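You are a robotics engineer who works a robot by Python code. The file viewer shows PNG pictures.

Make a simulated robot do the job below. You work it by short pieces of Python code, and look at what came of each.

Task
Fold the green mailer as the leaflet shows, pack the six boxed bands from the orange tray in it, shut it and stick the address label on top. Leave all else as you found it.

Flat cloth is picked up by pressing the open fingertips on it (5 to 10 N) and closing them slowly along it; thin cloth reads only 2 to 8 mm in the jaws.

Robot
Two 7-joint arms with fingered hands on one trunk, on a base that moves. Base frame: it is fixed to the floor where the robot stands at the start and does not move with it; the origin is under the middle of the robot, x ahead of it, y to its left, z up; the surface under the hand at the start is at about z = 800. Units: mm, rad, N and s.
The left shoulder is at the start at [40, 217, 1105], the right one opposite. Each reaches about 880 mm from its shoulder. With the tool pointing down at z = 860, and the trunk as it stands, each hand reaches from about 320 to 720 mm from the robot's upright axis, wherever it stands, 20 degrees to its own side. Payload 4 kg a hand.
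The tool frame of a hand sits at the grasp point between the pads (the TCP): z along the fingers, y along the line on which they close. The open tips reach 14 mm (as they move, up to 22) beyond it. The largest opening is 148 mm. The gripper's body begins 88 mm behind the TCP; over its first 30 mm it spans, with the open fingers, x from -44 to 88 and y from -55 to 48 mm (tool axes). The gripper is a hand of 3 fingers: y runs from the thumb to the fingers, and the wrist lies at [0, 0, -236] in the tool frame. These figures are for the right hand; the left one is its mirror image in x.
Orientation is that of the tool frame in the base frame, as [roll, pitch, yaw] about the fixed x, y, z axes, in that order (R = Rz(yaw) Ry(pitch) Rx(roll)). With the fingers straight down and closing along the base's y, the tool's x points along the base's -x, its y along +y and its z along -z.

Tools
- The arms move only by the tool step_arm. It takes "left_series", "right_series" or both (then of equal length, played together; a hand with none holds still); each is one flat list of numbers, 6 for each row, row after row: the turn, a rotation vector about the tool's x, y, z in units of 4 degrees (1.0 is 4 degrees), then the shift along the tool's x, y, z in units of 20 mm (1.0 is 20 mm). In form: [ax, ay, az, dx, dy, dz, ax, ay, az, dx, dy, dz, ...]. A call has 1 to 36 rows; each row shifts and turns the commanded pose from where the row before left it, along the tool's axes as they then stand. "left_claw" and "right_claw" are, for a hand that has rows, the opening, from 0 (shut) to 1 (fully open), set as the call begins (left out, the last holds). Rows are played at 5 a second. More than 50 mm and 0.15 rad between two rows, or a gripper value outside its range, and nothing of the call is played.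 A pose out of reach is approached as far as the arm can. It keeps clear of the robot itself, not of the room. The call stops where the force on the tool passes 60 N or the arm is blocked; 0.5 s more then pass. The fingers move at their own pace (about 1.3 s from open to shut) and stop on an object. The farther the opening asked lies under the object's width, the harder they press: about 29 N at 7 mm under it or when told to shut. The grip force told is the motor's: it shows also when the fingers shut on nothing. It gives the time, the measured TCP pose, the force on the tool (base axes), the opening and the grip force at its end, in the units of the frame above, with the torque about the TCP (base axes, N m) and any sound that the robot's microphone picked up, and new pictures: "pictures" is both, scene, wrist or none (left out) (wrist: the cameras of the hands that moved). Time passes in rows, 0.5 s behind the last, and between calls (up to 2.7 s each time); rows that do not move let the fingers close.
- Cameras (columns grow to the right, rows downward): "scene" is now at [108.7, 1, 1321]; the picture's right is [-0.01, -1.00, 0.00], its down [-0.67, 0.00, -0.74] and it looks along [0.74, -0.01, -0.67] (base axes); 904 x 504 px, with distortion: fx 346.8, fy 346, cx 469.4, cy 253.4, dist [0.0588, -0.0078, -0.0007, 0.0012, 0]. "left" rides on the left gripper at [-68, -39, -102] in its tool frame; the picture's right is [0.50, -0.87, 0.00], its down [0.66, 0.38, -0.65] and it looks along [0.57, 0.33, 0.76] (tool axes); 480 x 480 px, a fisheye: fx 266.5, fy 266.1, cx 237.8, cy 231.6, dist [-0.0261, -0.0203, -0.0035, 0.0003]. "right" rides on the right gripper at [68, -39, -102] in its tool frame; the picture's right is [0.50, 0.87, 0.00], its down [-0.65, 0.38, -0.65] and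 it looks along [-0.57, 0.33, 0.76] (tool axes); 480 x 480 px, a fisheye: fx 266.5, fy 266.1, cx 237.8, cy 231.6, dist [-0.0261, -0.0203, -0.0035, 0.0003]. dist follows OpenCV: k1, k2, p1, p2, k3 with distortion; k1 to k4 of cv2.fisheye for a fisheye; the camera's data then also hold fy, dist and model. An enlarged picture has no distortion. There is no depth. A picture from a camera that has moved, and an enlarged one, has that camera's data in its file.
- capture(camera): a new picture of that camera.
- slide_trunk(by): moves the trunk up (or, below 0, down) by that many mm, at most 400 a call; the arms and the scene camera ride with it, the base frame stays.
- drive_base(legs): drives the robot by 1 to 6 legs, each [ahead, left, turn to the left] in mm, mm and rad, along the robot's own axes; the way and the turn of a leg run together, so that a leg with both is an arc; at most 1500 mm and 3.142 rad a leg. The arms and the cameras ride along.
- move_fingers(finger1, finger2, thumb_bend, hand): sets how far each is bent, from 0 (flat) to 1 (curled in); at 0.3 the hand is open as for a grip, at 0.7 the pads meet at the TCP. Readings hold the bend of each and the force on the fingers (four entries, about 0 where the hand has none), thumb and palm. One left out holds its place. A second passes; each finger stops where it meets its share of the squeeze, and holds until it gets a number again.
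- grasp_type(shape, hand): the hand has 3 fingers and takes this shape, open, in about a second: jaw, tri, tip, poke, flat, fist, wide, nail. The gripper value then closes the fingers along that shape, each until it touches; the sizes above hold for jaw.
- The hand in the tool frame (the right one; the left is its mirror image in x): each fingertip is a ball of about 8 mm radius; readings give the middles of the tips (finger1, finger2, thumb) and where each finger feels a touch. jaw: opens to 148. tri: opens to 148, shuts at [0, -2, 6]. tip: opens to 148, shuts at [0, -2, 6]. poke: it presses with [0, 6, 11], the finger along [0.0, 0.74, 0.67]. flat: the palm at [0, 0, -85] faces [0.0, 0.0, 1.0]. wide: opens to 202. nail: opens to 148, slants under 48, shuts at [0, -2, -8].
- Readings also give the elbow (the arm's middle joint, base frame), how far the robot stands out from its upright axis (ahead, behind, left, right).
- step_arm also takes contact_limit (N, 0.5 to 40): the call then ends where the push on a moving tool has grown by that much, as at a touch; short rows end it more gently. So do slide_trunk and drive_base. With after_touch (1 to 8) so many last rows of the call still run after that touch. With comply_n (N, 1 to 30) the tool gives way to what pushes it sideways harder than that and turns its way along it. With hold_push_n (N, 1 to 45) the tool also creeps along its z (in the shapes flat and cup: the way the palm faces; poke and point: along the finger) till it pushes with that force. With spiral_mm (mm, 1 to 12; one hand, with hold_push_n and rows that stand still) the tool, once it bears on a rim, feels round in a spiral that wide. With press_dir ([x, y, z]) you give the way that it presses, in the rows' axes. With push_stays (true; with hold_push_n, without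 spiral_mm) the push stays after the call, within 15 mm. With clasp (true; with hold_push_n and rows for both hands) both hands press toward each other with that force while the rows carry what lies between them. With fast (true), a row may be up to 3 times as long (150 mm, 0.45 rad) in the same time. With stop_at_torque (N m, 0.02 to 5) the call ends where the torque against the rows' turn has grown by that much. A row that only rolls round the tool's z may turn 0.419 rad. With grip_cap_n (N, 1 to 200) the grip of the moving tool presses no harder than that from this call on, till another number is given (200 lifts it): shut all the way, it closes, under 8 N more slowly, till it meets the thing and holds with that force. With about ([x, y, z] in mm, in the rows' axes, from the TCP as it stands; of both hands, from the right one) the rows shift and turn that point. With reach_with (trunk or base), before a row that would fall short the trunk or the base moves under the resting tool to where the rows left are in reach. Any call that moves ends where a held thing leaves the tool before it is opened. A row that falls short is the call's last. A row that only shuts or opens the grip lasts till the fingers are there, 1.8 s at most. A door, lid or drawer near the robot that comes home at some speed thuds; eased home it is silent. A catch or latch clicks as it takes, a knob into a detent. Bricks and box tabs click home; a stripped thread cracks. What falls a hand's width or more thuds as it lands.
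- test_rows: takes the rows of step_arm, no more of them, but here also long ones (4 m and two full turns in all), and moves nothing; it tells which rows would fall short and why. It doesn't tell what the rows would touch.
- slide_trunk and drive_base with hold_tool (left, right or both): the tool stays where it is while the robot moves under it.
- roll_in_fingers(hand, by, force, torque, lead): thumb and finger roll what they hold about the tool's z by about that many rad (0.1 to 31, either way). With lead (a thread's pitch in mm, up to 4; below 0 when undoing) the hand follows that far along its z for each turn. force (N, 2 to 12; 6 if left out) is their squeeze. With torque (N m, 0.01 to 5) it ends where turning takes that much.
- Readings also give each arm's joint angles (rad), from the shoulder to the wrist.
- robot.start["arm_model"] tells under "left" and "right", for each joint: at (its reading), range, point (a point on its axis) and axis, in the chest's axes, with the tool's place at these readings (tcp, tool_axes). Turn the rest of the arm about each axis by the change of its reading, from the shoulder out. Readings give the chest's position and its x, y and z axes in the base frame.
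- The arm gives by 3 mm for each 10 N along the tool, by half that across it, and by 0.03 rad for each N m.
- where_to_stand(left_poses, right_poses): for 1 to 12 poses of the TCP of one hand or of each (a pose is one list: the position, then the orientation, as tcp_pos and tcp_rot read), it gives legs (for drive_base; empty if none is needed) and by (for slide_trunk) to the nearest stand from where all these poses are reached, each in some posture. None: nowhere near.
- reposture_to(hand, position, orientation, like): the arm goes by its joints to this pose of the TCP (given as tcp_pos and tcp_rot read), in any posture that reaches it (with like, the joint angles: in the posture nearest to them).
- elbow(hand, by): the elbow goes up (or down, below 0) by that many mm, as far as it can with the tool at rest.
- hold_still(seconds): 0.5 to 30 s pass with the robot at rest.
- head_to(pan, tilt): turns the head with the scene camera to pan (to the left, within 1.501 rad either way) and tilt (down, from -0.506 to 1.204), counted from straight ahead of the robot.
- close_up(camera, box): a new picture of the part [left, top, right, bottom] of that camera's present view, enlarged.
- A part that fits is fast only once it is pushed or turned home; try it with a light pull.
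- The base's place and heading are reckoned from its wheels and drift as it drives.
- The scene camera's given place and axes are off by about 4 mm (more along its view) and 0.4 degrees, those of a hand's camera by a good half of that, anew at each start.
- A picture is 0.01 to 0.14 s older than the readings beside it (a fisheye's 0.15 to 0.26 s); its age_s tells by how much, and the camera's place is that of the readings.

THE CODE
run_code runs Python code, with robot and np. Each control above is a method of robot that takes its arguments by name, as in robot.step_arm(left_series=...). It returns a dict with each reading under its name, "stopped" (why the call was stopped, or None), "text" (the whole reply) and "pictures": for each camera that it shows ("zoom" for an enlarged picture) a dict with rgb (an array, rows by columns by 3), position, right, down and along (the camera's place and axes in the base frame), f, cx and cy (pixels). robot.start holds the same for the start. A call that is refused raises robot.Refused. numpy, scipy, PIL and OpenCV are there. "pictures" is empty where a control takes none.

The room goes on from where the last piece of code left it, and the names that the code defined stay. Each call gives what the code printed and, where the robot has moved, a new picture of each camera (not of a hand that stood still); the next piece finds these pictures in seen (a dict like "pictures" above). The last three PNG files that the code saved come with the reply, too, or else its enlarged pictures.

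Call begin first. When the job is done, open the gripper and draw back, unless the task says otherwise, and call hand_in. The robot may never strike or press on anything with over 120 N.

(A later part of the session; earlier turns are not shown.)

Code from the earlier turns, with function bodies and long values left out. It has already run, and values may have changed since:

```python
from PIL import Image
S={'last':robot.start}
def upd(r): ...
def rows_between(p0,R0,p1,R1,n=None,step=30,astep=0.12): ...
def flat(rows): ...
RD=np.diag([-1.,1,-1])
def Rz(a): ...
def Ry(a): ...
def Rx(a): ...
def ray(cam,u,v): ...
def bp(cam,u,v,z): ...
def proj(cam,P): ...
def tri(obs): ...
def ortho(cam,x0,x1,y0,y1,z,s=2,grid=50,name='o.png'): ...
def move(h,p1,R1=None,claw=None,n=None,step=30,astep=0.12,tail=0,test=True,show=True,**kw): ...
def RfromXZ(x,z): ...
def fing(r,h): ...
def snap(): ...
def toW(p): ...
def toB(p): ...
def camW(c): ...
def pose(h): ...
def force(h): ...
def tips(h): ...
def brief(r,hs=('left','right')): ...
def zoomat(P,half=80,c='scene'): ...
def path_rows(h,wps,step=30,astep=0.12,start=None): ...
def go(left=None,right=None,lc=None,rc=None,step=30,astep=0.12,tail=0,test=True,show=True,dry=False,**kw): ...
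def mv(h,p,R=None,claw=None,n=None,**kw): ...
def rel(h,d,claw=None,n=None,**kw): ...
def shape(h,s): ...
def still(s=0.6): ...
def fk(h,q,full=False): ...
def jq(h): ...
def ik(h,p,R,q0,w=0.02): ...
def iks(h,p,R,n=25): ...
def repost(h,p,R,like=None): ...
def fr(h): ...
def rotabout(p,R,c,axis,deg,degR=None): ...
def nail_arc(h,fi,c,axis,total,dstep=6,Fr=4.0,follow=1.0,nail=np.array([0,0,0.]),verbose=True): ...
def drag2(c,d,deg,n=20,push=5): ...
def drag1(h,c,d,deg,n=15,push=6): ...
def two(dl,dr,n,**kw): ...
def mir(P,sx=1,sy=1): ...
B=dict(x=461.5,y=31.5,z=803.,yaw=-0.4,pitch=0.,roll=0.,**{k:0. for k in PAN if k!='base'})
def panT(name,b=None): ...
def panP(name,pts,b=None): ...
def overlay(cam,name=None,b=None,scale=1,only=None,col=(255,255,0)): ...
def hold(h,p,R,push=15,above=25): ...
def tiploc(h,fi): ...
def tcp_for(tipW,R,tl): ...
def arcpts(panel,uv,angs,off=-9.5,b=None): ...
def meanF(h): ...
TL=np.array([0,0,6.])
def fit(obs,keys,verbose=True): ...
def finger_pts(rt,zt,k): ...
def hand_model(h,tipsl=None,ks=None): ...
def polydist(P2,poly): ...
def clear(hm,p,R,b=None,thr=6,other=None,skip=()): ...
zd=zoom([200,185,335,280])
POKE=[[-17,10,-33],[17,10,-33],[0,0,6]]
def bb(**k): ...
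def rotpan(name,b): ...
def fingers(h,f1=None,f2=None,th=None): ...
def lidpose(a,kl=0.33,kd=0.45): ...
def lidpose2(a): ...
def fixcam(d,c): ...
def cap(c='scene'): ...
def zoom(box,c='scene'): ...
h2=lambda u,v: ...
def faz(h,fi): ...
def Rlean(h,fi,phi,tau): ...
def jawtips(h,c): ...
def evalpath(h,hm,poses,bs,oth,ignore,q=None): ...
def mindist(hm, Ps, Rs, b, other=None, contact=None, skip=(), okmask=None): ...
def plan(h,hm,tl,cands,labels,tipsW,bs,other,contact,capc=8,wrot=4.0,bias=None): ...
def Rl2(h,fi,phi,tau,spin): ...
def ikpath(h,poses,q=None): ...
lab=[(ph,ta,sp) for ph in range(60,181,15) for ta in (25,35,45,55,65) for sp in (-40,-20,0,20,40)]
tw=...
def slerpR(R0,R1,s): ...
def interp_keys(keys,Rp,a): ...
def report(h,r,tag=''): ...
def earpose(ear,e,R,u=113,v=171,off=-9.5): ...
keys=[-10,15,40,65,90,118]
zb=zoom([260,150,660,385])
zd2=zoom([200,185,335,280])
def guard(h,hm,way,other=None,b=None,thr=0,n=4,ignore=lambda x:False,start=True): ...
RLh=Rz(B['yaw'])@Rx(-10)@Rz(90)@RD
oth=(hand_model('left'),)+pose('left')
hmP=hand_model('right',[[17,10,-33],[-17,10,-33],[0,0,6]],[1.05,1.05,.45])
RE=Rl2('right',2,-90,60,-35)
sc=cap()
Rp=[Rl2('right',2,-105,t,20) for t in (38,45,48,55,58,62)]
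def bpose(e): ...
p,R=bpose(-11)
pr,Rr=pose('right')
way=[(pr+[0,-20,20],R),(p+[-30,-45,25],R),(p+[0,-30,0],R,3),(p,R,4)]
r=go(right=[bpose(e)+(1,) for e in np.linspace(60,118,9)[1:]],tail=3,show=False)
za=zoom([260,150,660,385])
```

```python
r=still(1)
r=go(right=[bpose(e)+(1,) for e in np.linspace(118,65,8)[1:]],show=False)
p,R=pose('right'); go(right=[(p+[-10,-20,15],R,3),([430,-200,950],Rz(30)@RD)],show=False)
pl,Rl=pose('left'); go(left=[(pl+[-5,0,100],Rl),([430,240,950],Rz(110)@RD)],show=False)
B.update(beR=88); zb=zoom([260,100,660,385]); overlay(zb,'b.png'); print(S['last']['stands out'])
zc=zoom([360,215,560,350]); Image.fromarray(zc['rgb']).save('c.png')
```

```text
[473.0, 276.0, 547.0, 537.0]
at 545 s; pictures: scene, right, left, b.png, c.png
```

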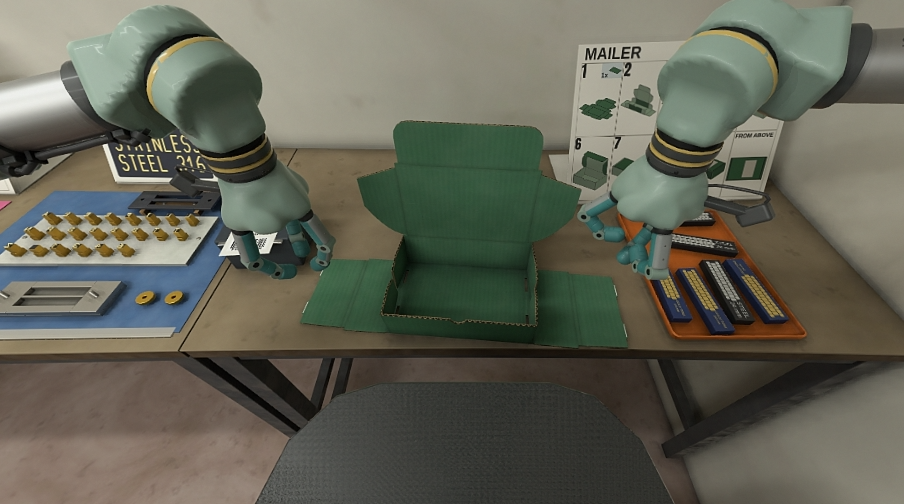

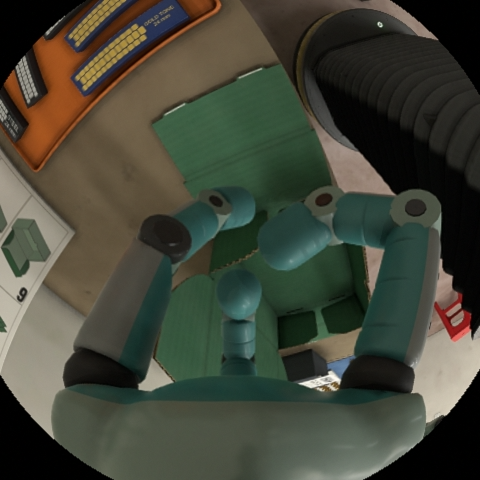

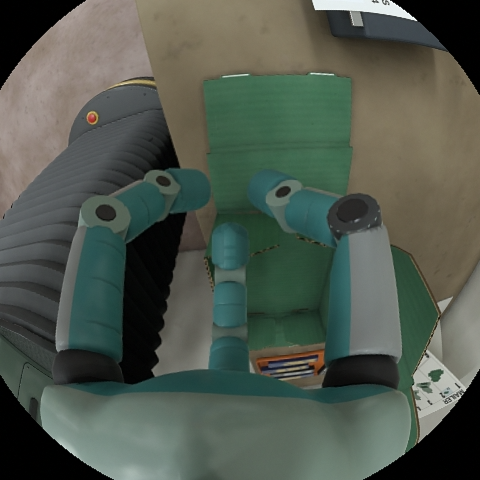

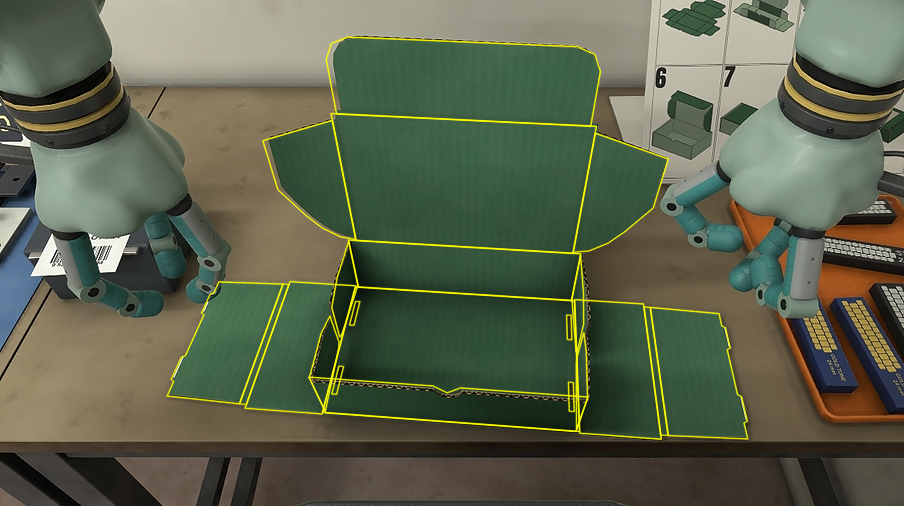

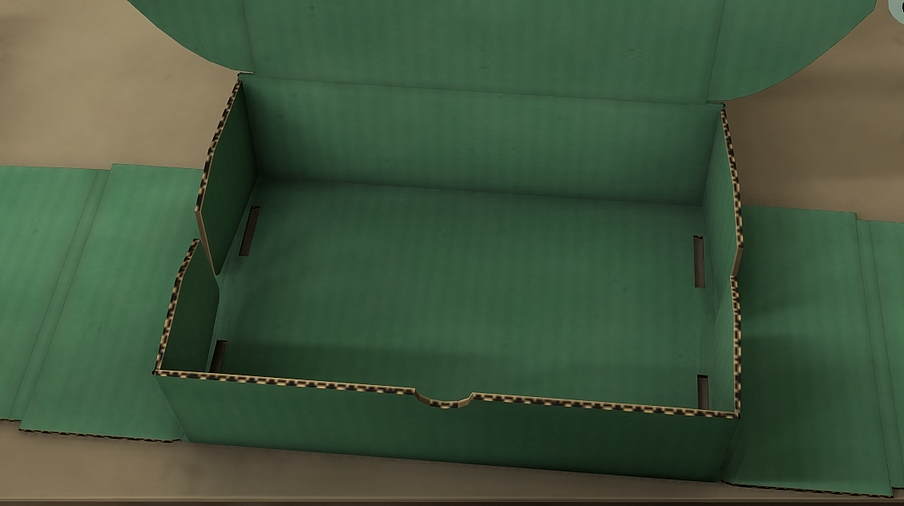

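```python
B.update(front=84)
shape('right','jaw')
RL=Rz(B['yaw'])@Rx(-6)@Rz(100)@RD; RR=Rz(B['yaw'])@Rx(6)@Rz(60)@RD
go(left=[([470,250,940],RL)],right=[([470,-210,940],RR)],lc=0,rc=0,tail=12,show=False)
pL=panP('base',[92,226,28]);pR=panP('base',[92,-226,28]); print(pL,pR,S['last']['left_grip_width'],S['last']['right_grip_width'])
wl=[(pL+[0,0,80],RL),(pL,RL)];wr=[(pR+[0,0,80],RR),(pR,RR)]
guard('left',hand_model('left'),wl);guard('right',hand_model('right'),wr)
go(left=wl,right=wr)
r=upd(robot.step_arm(left_series=[0]*6*14,right_series=[0]*6*14,hold_push_n=3)); brief(r)
```

```text
[567.13 242.09 830.8 ] [ 530.88 -208.45  830.8 ] 0.4 20.0
t 552.9 stopped: None
  L p [568.9 242.1 829.5] z [-0.01 -0.1  -0.99] y [-1.   -0.09  0.02] F [ 0.  -0.4 -0.6] w 0.4 gf 29.1 ff [0.0, 0.1, 0.0, 0.0, 0.0, 0.0]
  R p [ 531.2 -210.4  830.9] z [ 0.02  0.11 -0.99] y [-0.83  0.56  0.05] F [-0.4 -0.1 -0.5] w 0.3 gf 28.9 ff [0.0, 0.1, 0.0, 0.1, 0.0, 0.1]
t 555.8 stopped: None
  L p [568.4 241.2 815.8] z [-0.01 -0.1  -0.99] y [-1.   -0.1   0.02] F [-0.7  0.4  3.1] w 0.4 gf 28.7 ff [0.1, 0.0, 0.0, 0.0, 0.0, 0.0]
  R p [ 532.3 -208.2  815.6] z [ 0.02  0.11 -0.99] y [-0.83  0.56  0.05] F [ 0.3 -0.9  3.8] w 0.3 gf 29.2 ff [0.1, 0.1, 0.0, 0.0, 0.0, 0.0]
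at 556 s; pictures: scene, right, left
```

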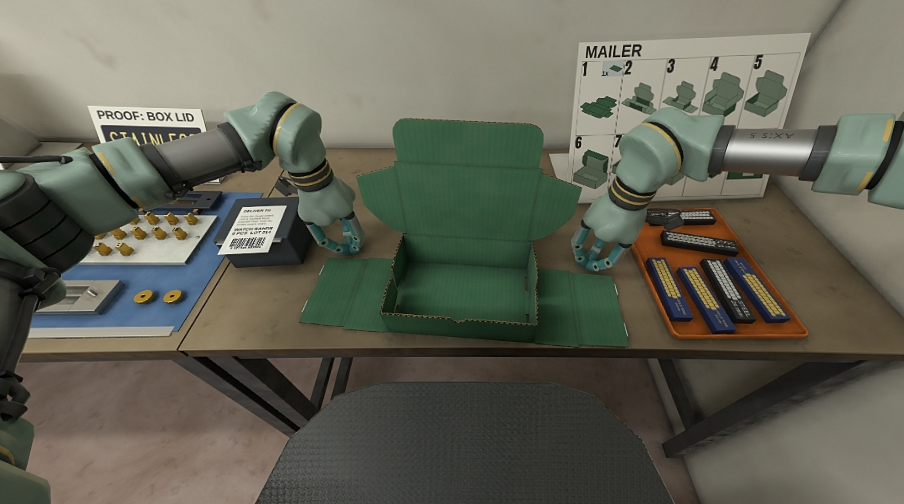

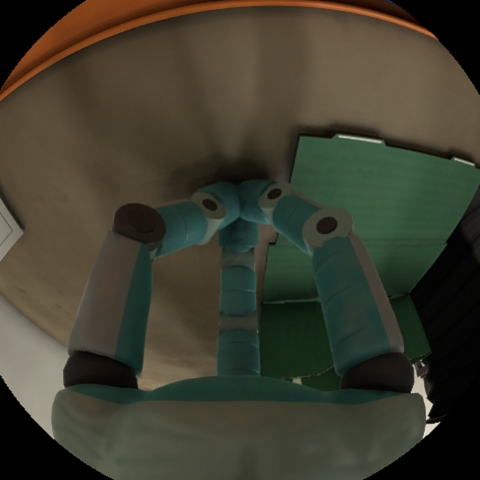

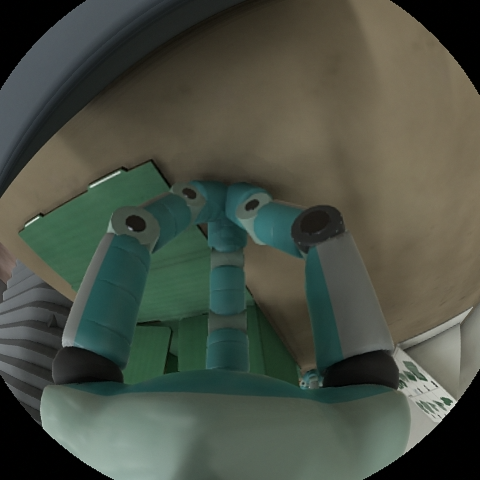

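```python
xl,xr=pose('left')[0][0],pose('right')[0][0]
two([486-xl,4,0],[486-xr,6,0],24,hold_push_n=3)
pl,pr=pose('left')[0],pose('right')[0]
go(left=[(pl+[8,3,0],None,2),(pl+[8,15,80],None)],right=[(pr+[8,-3,0],None,2),(pr+[8,-15,80],None)],show=False)
B.update(x=405.5,y=26,yaw=0); zb=zoom([250,130,670,400]); overlay(zb,'b.png')
```

```text
t 561.1 stopped: None
  L p [486.7 245.3 815.2] z [-0.01 -0.1  -0.99] y [-1.   -0.09  0.02] F [ 0.4 -0.2  2.9] w 0.4 gf 28.9 ff [0.0, 0.0, 0.1, 0.0, 0.0, 0.1]
  R p [ 486.1 -203.1  815.5] z [ 0.02  0.11 -0.99] y [-0.83  0.56  0.05] F [0.7 0.1 2.8] w 0.3 gf 29.1 ff [0.0, 0.0, 0.1, 0.1, 0.0, 0.1]
at 563 s; pictures: scene, right, left, b.png
```

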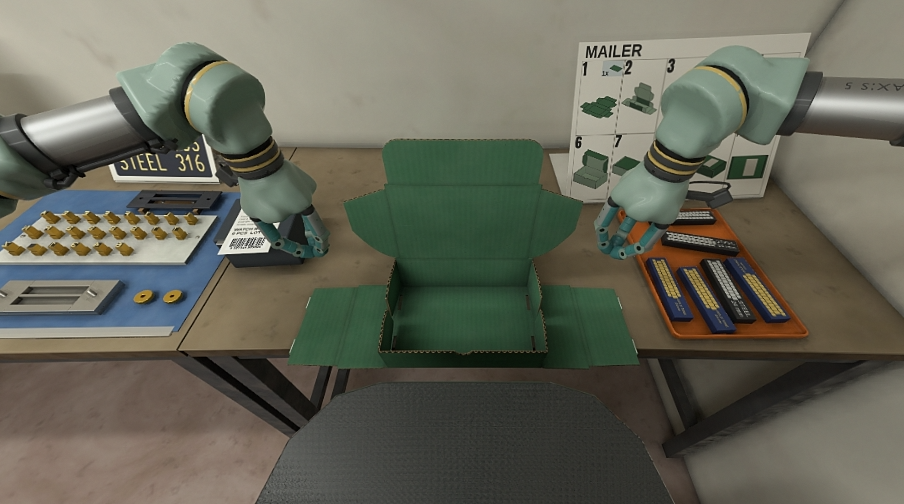

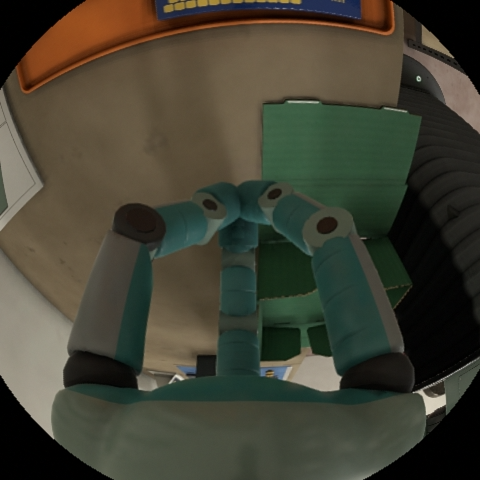

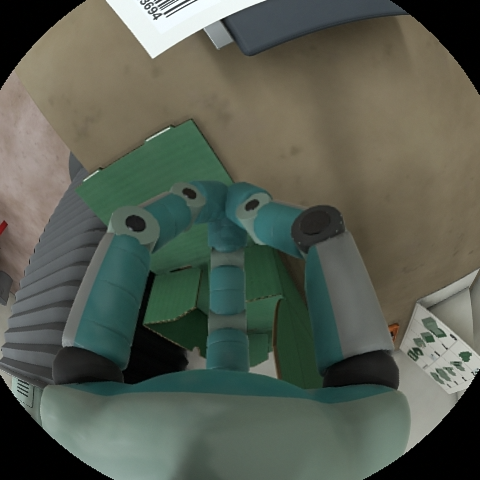

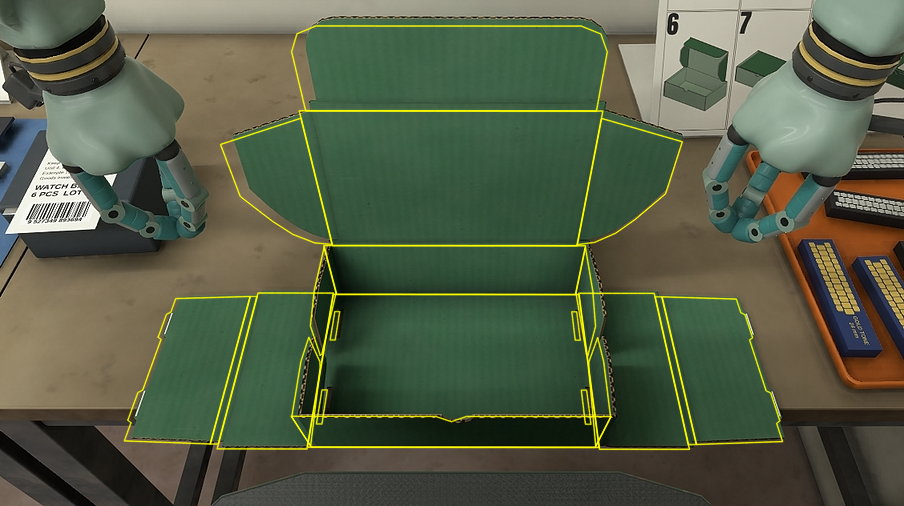

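```python
B.update(x=407.5,y=23,yaw=0,back=89,feR=86,beR=86)
RRh=Ry(-4)@Rx(8)@Rz(90)@RD
go(right=[([440,-170,950],RRh)],rc=0.15,show=False)
way=[(panP('base',[0,-45,120]),RRh),(panP('base',[0,-45,40]),RRh)]; guard('right',hand_model('right'),way)
go(right=way,show=False); hold('right',panP('base',[0,-45,16]),RRh,14,12)
go(left=[([420,290,930],Rz(170)@RD)],show=False); shape('left','poke')
oth=(hand_model('right'),)+pose('right'); hmP=hand_model('left',POKE,[1.05,1.05,.45])
def sideb(s,a,t): return bb(**{'out'+s:a,'st'+s:t/2,'in'+s:t/2})
KS=[(0,0,-57),(12,8,-57),(30,22,-35),(55,24,-15),(78,24,-10),(89,35,-10),(89,60,-10),(89,85,-10),(89,110,-10)]
tw=[panP('inL',[u,246,-9.5],sideb('L',a,t)) for a,t,u in KS]
lab=[(ph,ta,sp) for ph in (75,90,105,120) for ta in (0,10,20,30,40,50,60,70) for sp in (-20,0,20)]
Rp=plan('left',hmP,TL,[Rl2('left',2,*l) for l in lab],lab,tw,[sideb('L',a,t) for a,t,u in KS],oth,{'inL':['f2d','f2m']})
print(ikpath('left',[(t-R@TL,R) for t,R in zip(tw,Rp)])); print(np.array(tw).round(0))
```

```text
Traceback (most recent call last):
  File "code81", line 5, in <module>
    way=[(panP('base',[0,-45,120]),RRh),(panP('base',[0,-45,40]),RRh)]; guard('right',hand_model('right'),way)
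                                                                        ~~~~~^^^^^^^^^^^^^^^^^^^^^^^^^^^^^^^^^
  File "code76", line 10, in guard
    if bad: raise RuntimeError('GUARD '+str(bad[:6]))
            ^^^^^^^^^^^^^^^^^^^^^^^^^^^^^^^^^^^^^^^^^
RuntimeError: GUARD [(0, np.float64(0.25), [('dustR', 'f2p', -5), ('dustR', 'f2m', 0)])]
at 564 s; pictures: scene, right
```

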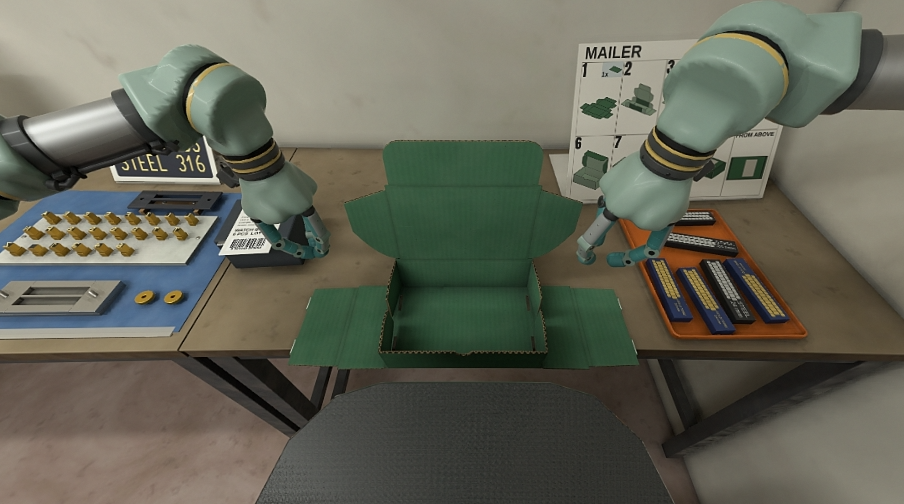

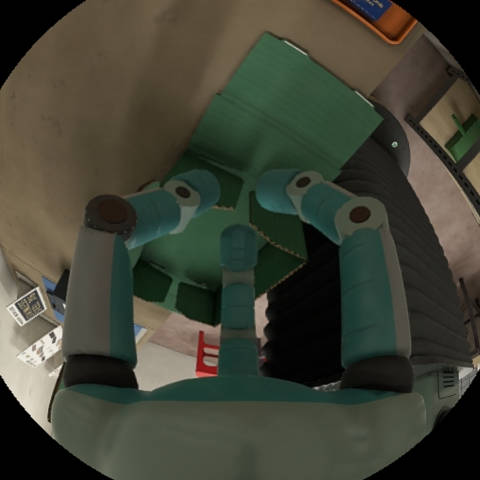

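```python
way=[(np.array([400,-170,940.]),RRh),(panP('base',[-5,-45,120]),RRh),(panP('base',[-3,-45,40]),RRh)]; guard('right',hand_model('right'),way)
go(right=way,show=False); hold('right',panP('base',[-3,-45,16]),RRh,14,12)
go(left=[([420,290,930],Rz(170)@RD)],show=False); shape('left','poke')
oth=(hand_model('right'),)+pose('right'); hmP=hand_model('left',POKE,[1.05,1.05,.45])
def sideb(s,a,t): return bb(**{'out'+s:a,'st'+s:t/2,'in'+s:t/2})
KS=[(0,0,-57),(12,8,-57),(30,22,-35),(55,24,-15),(78,24,-10),(89,35,-10),(89,60,-10),(89,85,-10),(89,110,-10)]
tw=[panP('inL',[u,246,-9.5],sideb('L',a,t)) for a,t,u in KS]
lab=[(ph,ta,sp) for ph in (75,90,105,120) for ta in (0,10,20,30,40,50,60,70) for sp in (-20,0,20)]
Rp=plan('left',hmP,TL,[Rl2('left',2,*l) for l in lab],lab,tw,[sideb('L',a,t) for a,t,u in KS],oth,{'inL':['f2d','f2m']})
print(ikpath('left',[(t-R@TL,R) for t,R in zip(tw,Rp)])); print(np.array(tw).round(0))
```

```text
t 570.4 stopped: None
  R p [404.9 -21.4 819.1] z [ 0.07  0.13 -0.99] y [-1.    0.   -0.07] F [-1.9 -3.  14.7] w 22.3 gf 0.0 ff [14.6, 0.0, 0.0, 0.1, 0.0, 0.0]
   >> right_touch: [[15.1, 5.8, 13.7], -, -]
[((120, 30, 0), 6), ((120, 30, 0), 6), ((120, 30, 0), 5), ((105, 20, 20), 8), ((105, 20, 20), 7), ((105, 20, 20), 11), ((105, 20, 20), 20), ((105, 20, 20), 20), ((105, 20, 20), 12)]
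[(0.08, 2.9), (0.03, 2.8), (0.04, 2.9), (0.01, 3.0), (0.01, 3.0), (0.01, 3.0), (0.01, 3.0), (0.01, 3.0), (0.01, 3.0)]
[[350. 269. 793.]
 [350. 267. 828.]
 [372. 245. 878.]
 [392. 202. 916.]
 [398. 153. 932.]
 [398. 118. 929.]
 [398.  98. 915.]
 [398.  86. 894.]
 [398.  83. 870.]]
at 575 s; pictures: scene, right, left
```

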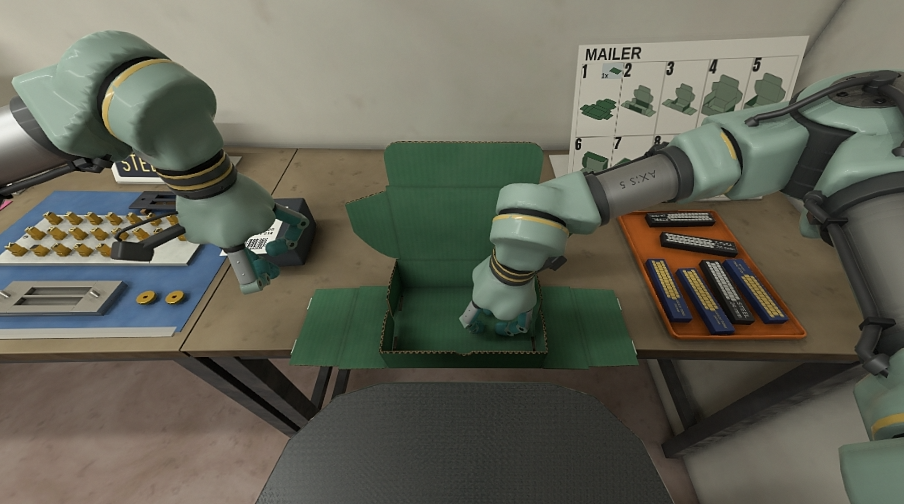

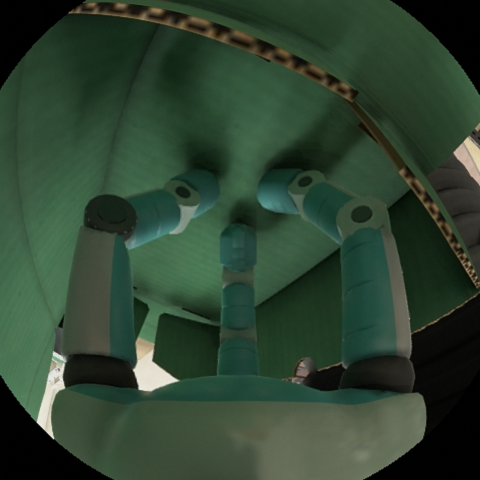

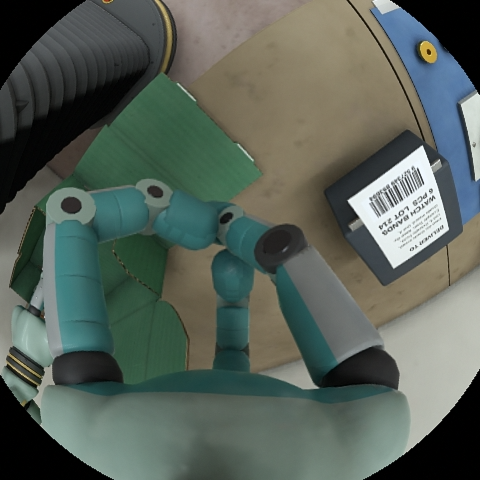

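```python
r=still(2); fing(r,'left')
lab=[(ph,ta,sp) for ph in (80,90,100) for ta in (10,20,30,40,50,60,70) for sp in (-15,0,10) if ph+sp<=100]
Rp=plan('left',hmP,TL,[Rl2('left',2,*l) for l in lab],lab,tw,[sideb('L',a,t) for a,t,u in KS],oth,{'inL':['f2d','f2m']})
print(ikpath('left',[(t-R@TL,R) for t,R in zip(tw,Rp)]))
for (a,t,u),tp,R in zip(KS,tw,Rp): print(a,t,clear(hmP,tp-R@TL,R,sideb('L',a,t),thr=6,other=oth))
```

```text
poke bend [0.78, 0.78, 0.89] tips [[-16.2, 9.3, -32.8], [15.4, 9.2, -31.9], [0.2, -0.2, 5.0]] w 0.4
[((100, 50, -15), 5), ((90, 50, -15), 10), ((80, 50, -15), 6), ((80, 50, -15), 7), ((80, 40, -15), 10), ((80, 30, -15), 15), ((80, 30, -15), 23), ((80, 30, -15), 21), ((80, 20, -15), 10)]
[(0.39, 1.3), (0.43, 1.2), (0.51, 1.2), (0.48, 1.3), (0.39, 1.7), (0.34, 2.0), (0.34, 2.1), (0.34, 2.1), (0.34, 2.3)]
0 0 [('inL', 'f2d', -1), ('inL', 'f2m', 1), ('table', 'f2p', 5), ('table', 'f2m', 5), ('table', 'f2d', 6)]
12 8 [('inL', 'f2d', -1)]
30 22 [('inL', 'f2d', -1), ('inL', 'f0m', 6)]
55 24 [('inL', 'f2d', -1)]
78 24 [('inL', 'f2d', -1)]
89 35 [('inL', 'f2d', -1)]
89 60 [('inL', 'f2d', -1)]
89 85 [('inL', 'f2d', -1), ('inL', 'f2m', 4)]
89 110 [('inL', 'f2m', -1), ('inL', 'f2d', -1)]
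at 577 s; pictures: scene
```

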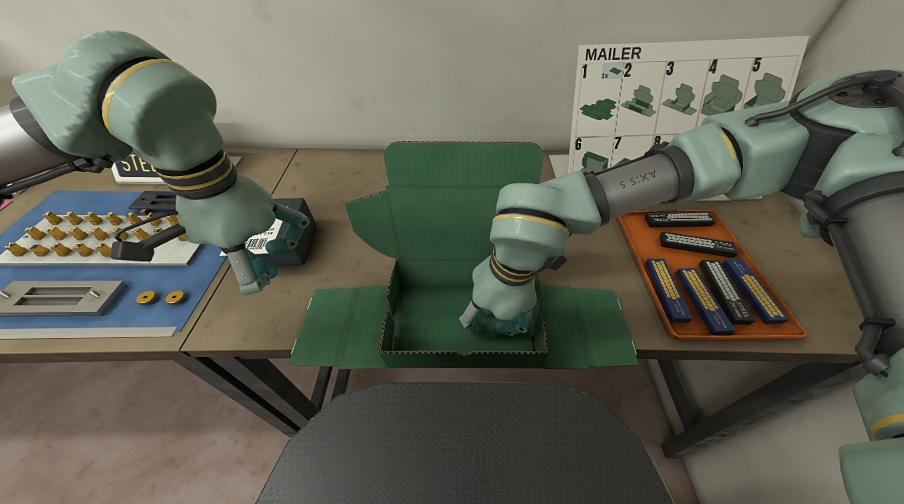

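```python
Rp=[Rl2('left',2,*l) for l in [(100,45,-12),(95,47,-12),(85,50,-12),(85,50,-12),(85,42,-12),(85,32,-12),(85,30,-12),(85,27,-12),(85,15,-12)]]
def sidepose(s,k,KS,Rp,v=246,off=-9.5):
    i=min(int(k),len(KS)-2);f=k-i
    a,t,u=np.array(KS[i])*(1-f)+np.array(KS[i+1])*f; R=slerpR(Rp[i],Rp[i+1],f)
    return tcp_for(panP('in'+s,[u,v*(1 if s=='L' else -1),off],sideb(s,a,t)),R,TL),R
p,R=sidepose('L',0,KS,Rp)
way=[(p+[-4,45,70],R),(p+[-4,40,-5],R,6),(p+[-3,0,-5],R,5)]; guard('left',hmP,way,oth)
go(left=way,contact_limit=4)
for k0,k1 in ((0,1.5),(1.5,3)):
    r=go(left=[sidepose('L',k,KS,Rp)+(1,) for k in np.linspace(k0,k1,13)[1:]],tail=3,show=False); report('left',r,k1)
zb=zoom([250,130,670,400]); overlay(zb,'b.png',sideb('L',55,24)); overlay(cap('left'),'a.png',sideb('L',55,24),scale=1.5)
```

```text
t 586.8 stopped: None
  L p [345.8 272.6 794.6] z [ 0.12 -0.7  -0.71] y [-0.09 -0.72  0.69] F [ 0.6 -0.2 -0.6] w 0.4 gf 0.0 ff [0.0, 0.0, 0.1, 0.0, 0.1, 0.1]
   >> right_touch: [[15.9, 6.5, 13.9], -, -]
1.5 tip [361.6 261.1 853.3] meanF [-0.6  0.5 -1.3] [0.0, 0.0, 0.1, 0.0, 1.1, 0.0] [None, None, [1.0, 6.7, 4.9]] 
3 tip [393.8 203.2 917.6] meanF [-0.8  0.6  0. ] [0.0, 0.0, 0.0, 0.1, 0.8, 0.1] [None, None, [2.3, 5.1, 11.4]]
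at 593 s; pictures: scene, left, b.png, a.png
```

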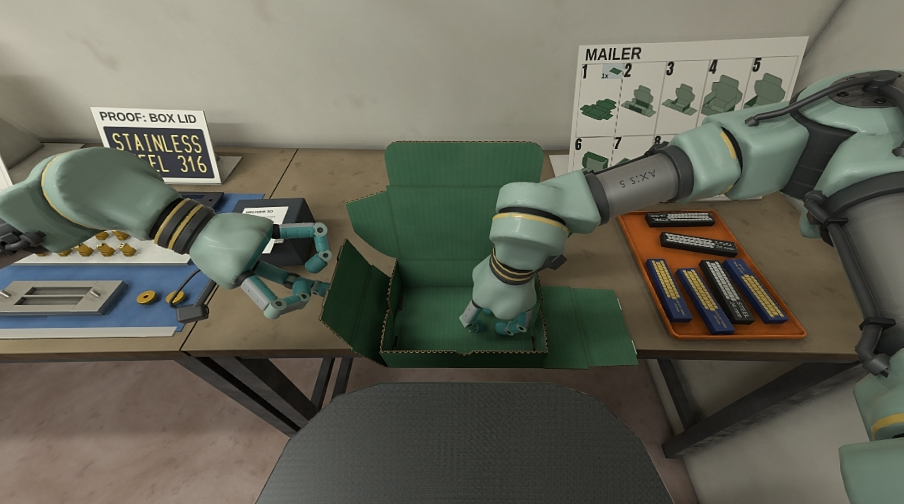

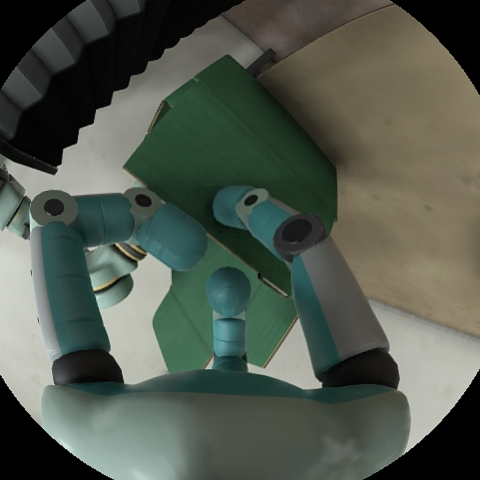

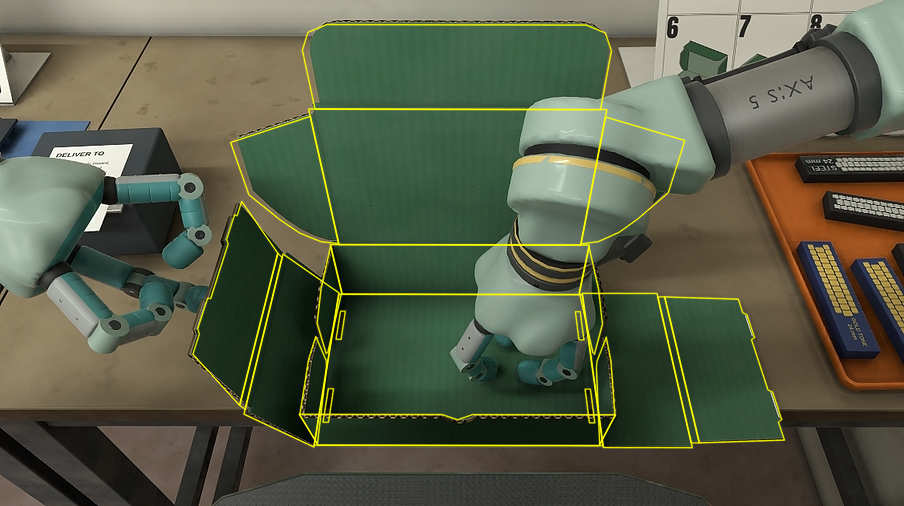

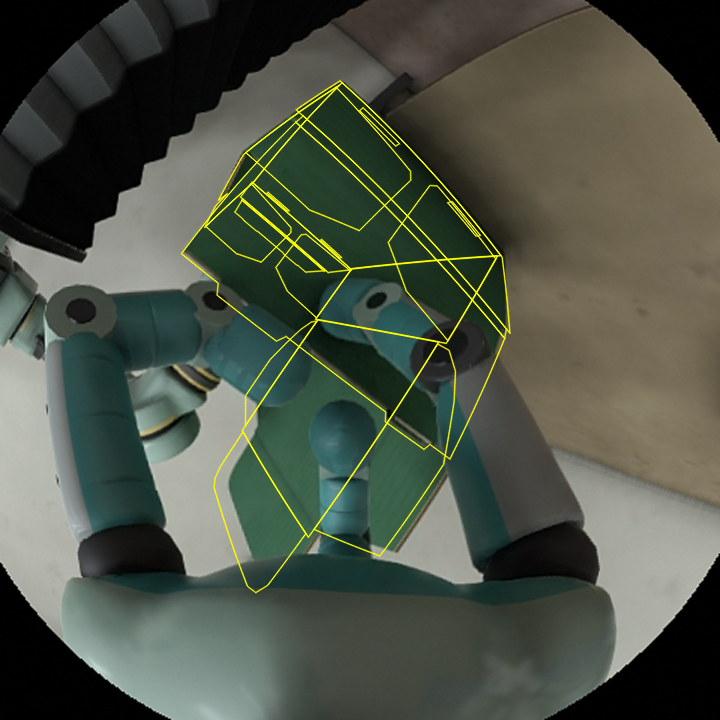

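```python
for k0,k1 in ((3,4),(4,5),(5,6)):
    r=go(left=[sidepose('L',k,KS,Rp)+(1,) for k in np.linspace(k0,k1,8)[1:]],tail=3,show=False); report('left',r,k1)
    if r['left_finger forces'][4]>5: break
zb=zoom([330,200,530,390]); overlay(zb,'b.png',sideb('L',89,60)); Image.fromarray(zb['rgb']).save('a.png')
```

```text
4 tip [395.9 154.3 933.6] meanF [-0.   0.7 -0.1] [0.1, 0.1, 0.0, 0.0, 0.9, 0.0] [None, None, [4.7, 0.8, 15.2]] 
5 tip [399.3 116.4 927.5] meanF [-0.4  2.  -0.1] [0.0, 0.0, 0.0, 0.0, 1.9, 0.1] [None, None, [4.6, 0.4, 15.1]] 
6 tip [397.2  97.1 917.3] meanF [-0.5  1.6  1.3] [0.0, 0.0, 0.1, 0.1, 1.6, 0.0] [None, None, [5.3, 1.6, 15.4]]
at 600 s; pictures: scene, left, b.png, a.png
```

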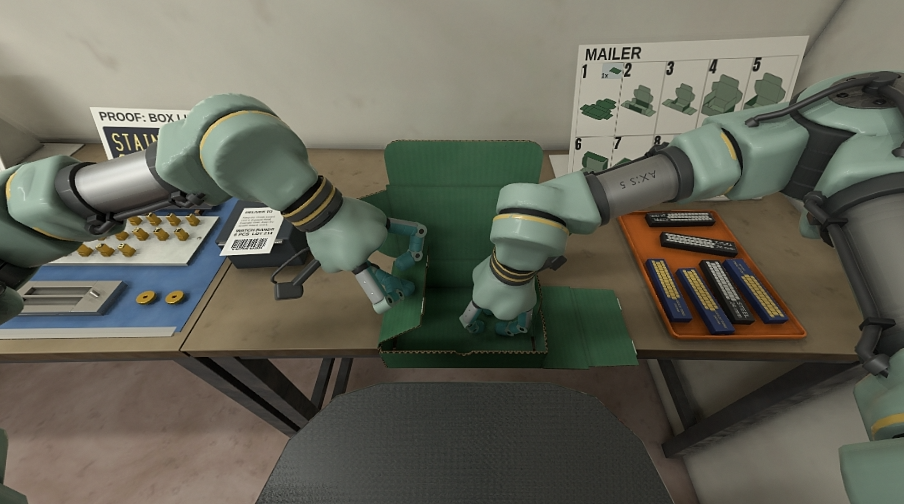

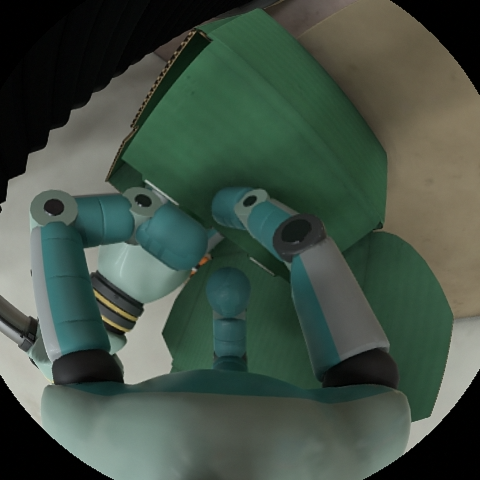

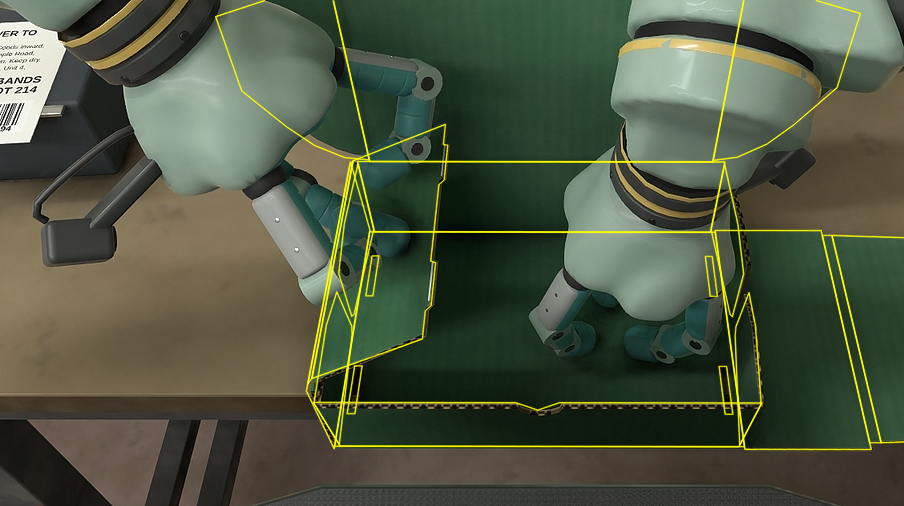

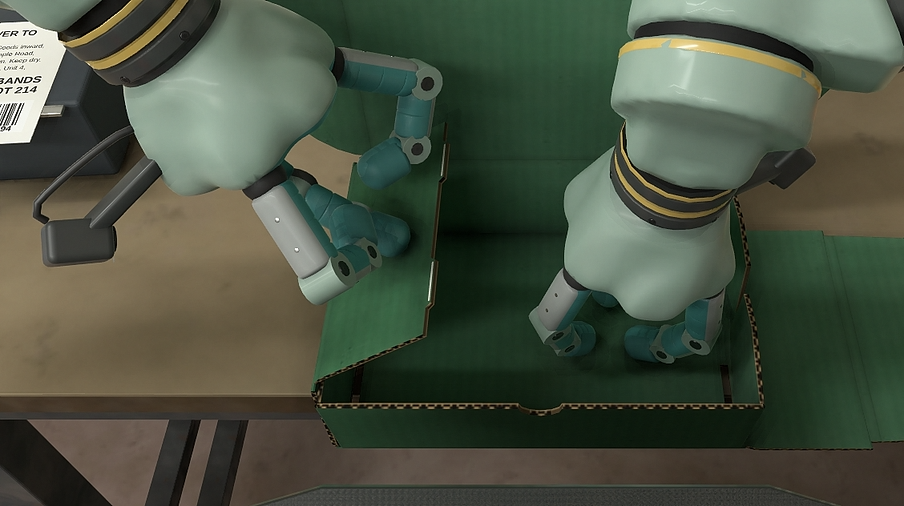

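```python
for k0,k1 in ((6,7),(7,8)):
    r=go(left=[sidepose('L',k,KS,Rp)+(1,) for k in np.linspace(k0,k1,8)[1:]],tail=3,show=False); report('left',r,k1)
    if r['left_finger forces'][4]>7: break
r=still(8); report('left',r)
zb=zoom([330,220,530,390]); overlay(zb,'b.png',sideb('L',89,110))
za=zoomat(panP('base',[-74,112,60]),28); Image.fromarray(za['rgb']).save('a.png')
```

```text
7 tip [398.3  85.3 892.8] meanF [0.7 0.4 2.4] [0.0, 0.1, 0.1, 0.1, 1.7, 0.1] [None, None, [-4.7, 0.1, 16.3]] 
8 tip [398.6  82.4 871. ] meanF [-0.7 -0.4  2. ] [0.0, 0.0, 0.0, 0.0, 1.9, 0.1] [None, None, [-4.2, -3.2, 12.6]] 
 tip [398.7  82.7 870.8] meanF [-0.2 -0.4  1.4] [0.0, 0.0, 0.1, 0.0, 1.3, 0.1] [None, None, [-5.5, 0.0, 15.5]]
at 613 s; pictures: scene, left, b.png, a.png
```

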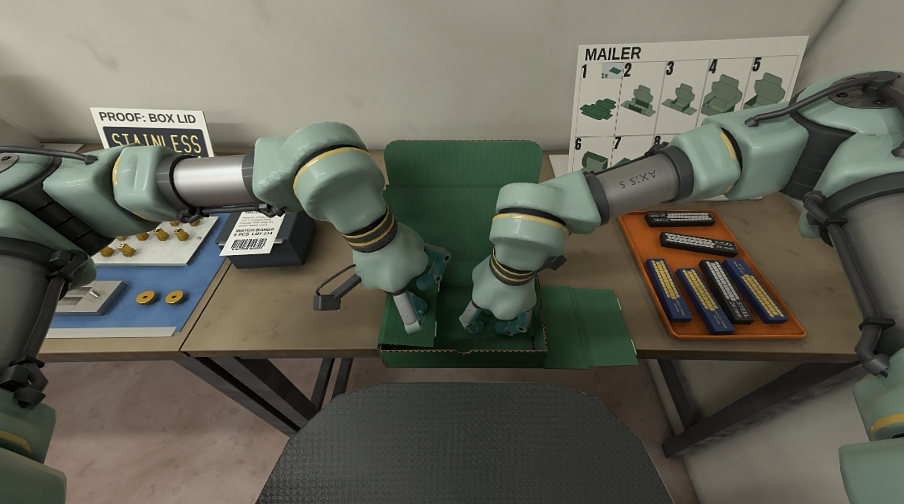

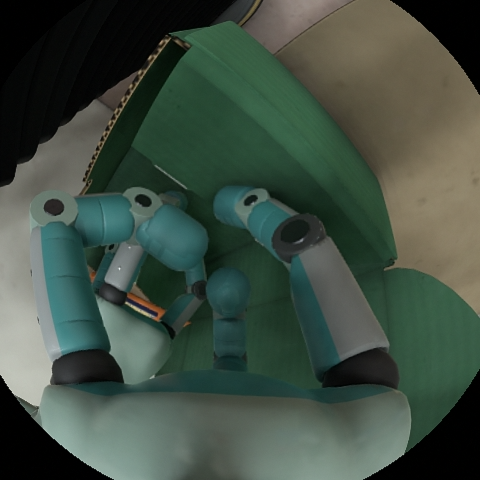

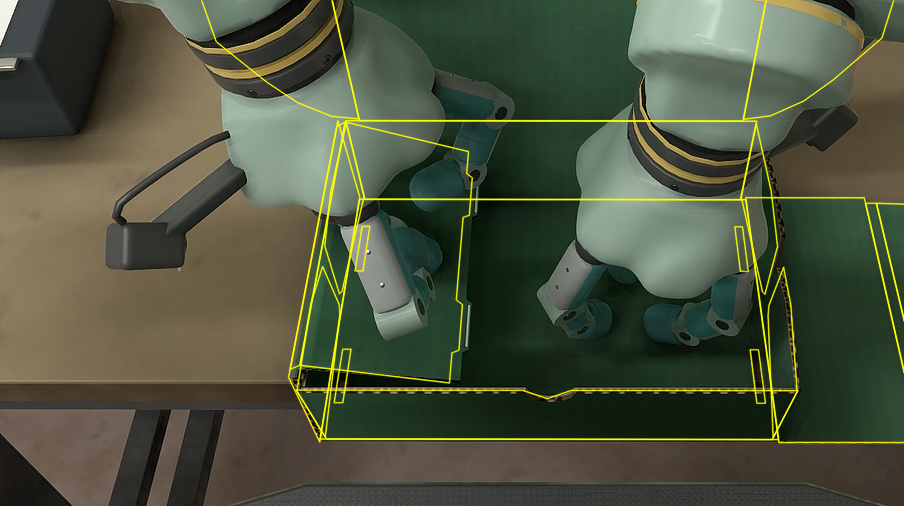

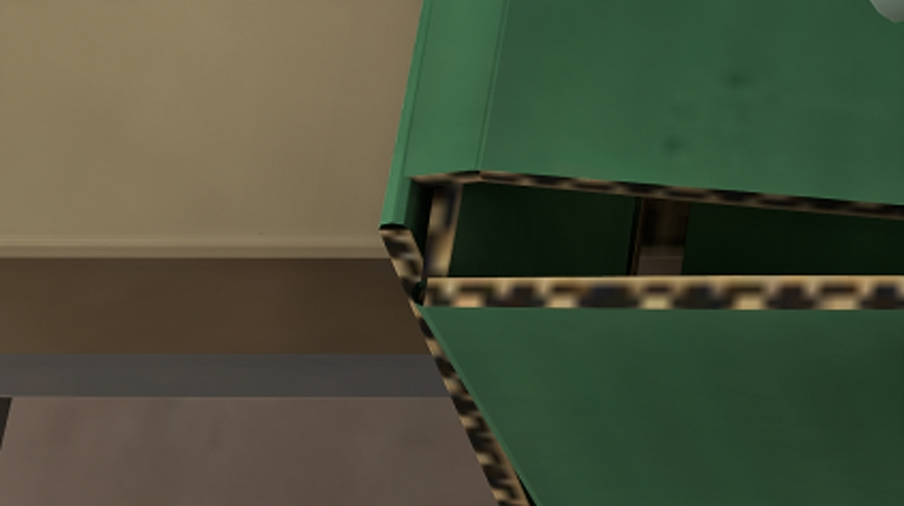

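```python
for k0,k1 in ((8,7),(7,6),(6,5)):
    r=go(left=[sidepose('L',k,KS,Rp)+(1,) for k in np.linspace(k0,k1,5)[1:]],tail=2,show=False); report('left',r,k1)
    if r['left_finger forces'][4]<0.15: break
p,R=pose('left'); go(left=[(p+[0,15,25],R,3),(p+[-10,120,50],R)],show=False)
zb=zoom([330,220,530,390]); overlay(zb,'b.png',sideb('L',70,65))
za=zoomat(panP('base',[-74,112,70]),55); Image.fromarray(za['rgb']).save('a.png')
```

```text
7 tip [397.7  87.2 893.1] meanF [-0.2  0.2  0.6] [0.0, 0.1, 0.0, 0.0, 0.5, 0.0] [None, None, [-4.3, 1.2, 15.1]] 
6 tip [395.3  98.7 914.6] meanF [-0.2  0.1 -0. ] [0.0, 0.0, 0.0, 0.1, 0.3, 0.0] [None, None, [2.4, 1.8, 15.4]] 
5 tip [397.5 116.7 928.1] meanF [ 0.2 -0.3  0.4] [0.0, 0.0, 0.0, 0.1, 0.0, 0.1] None
at 620 s; pictures: scene, left, b.png, a.png
```

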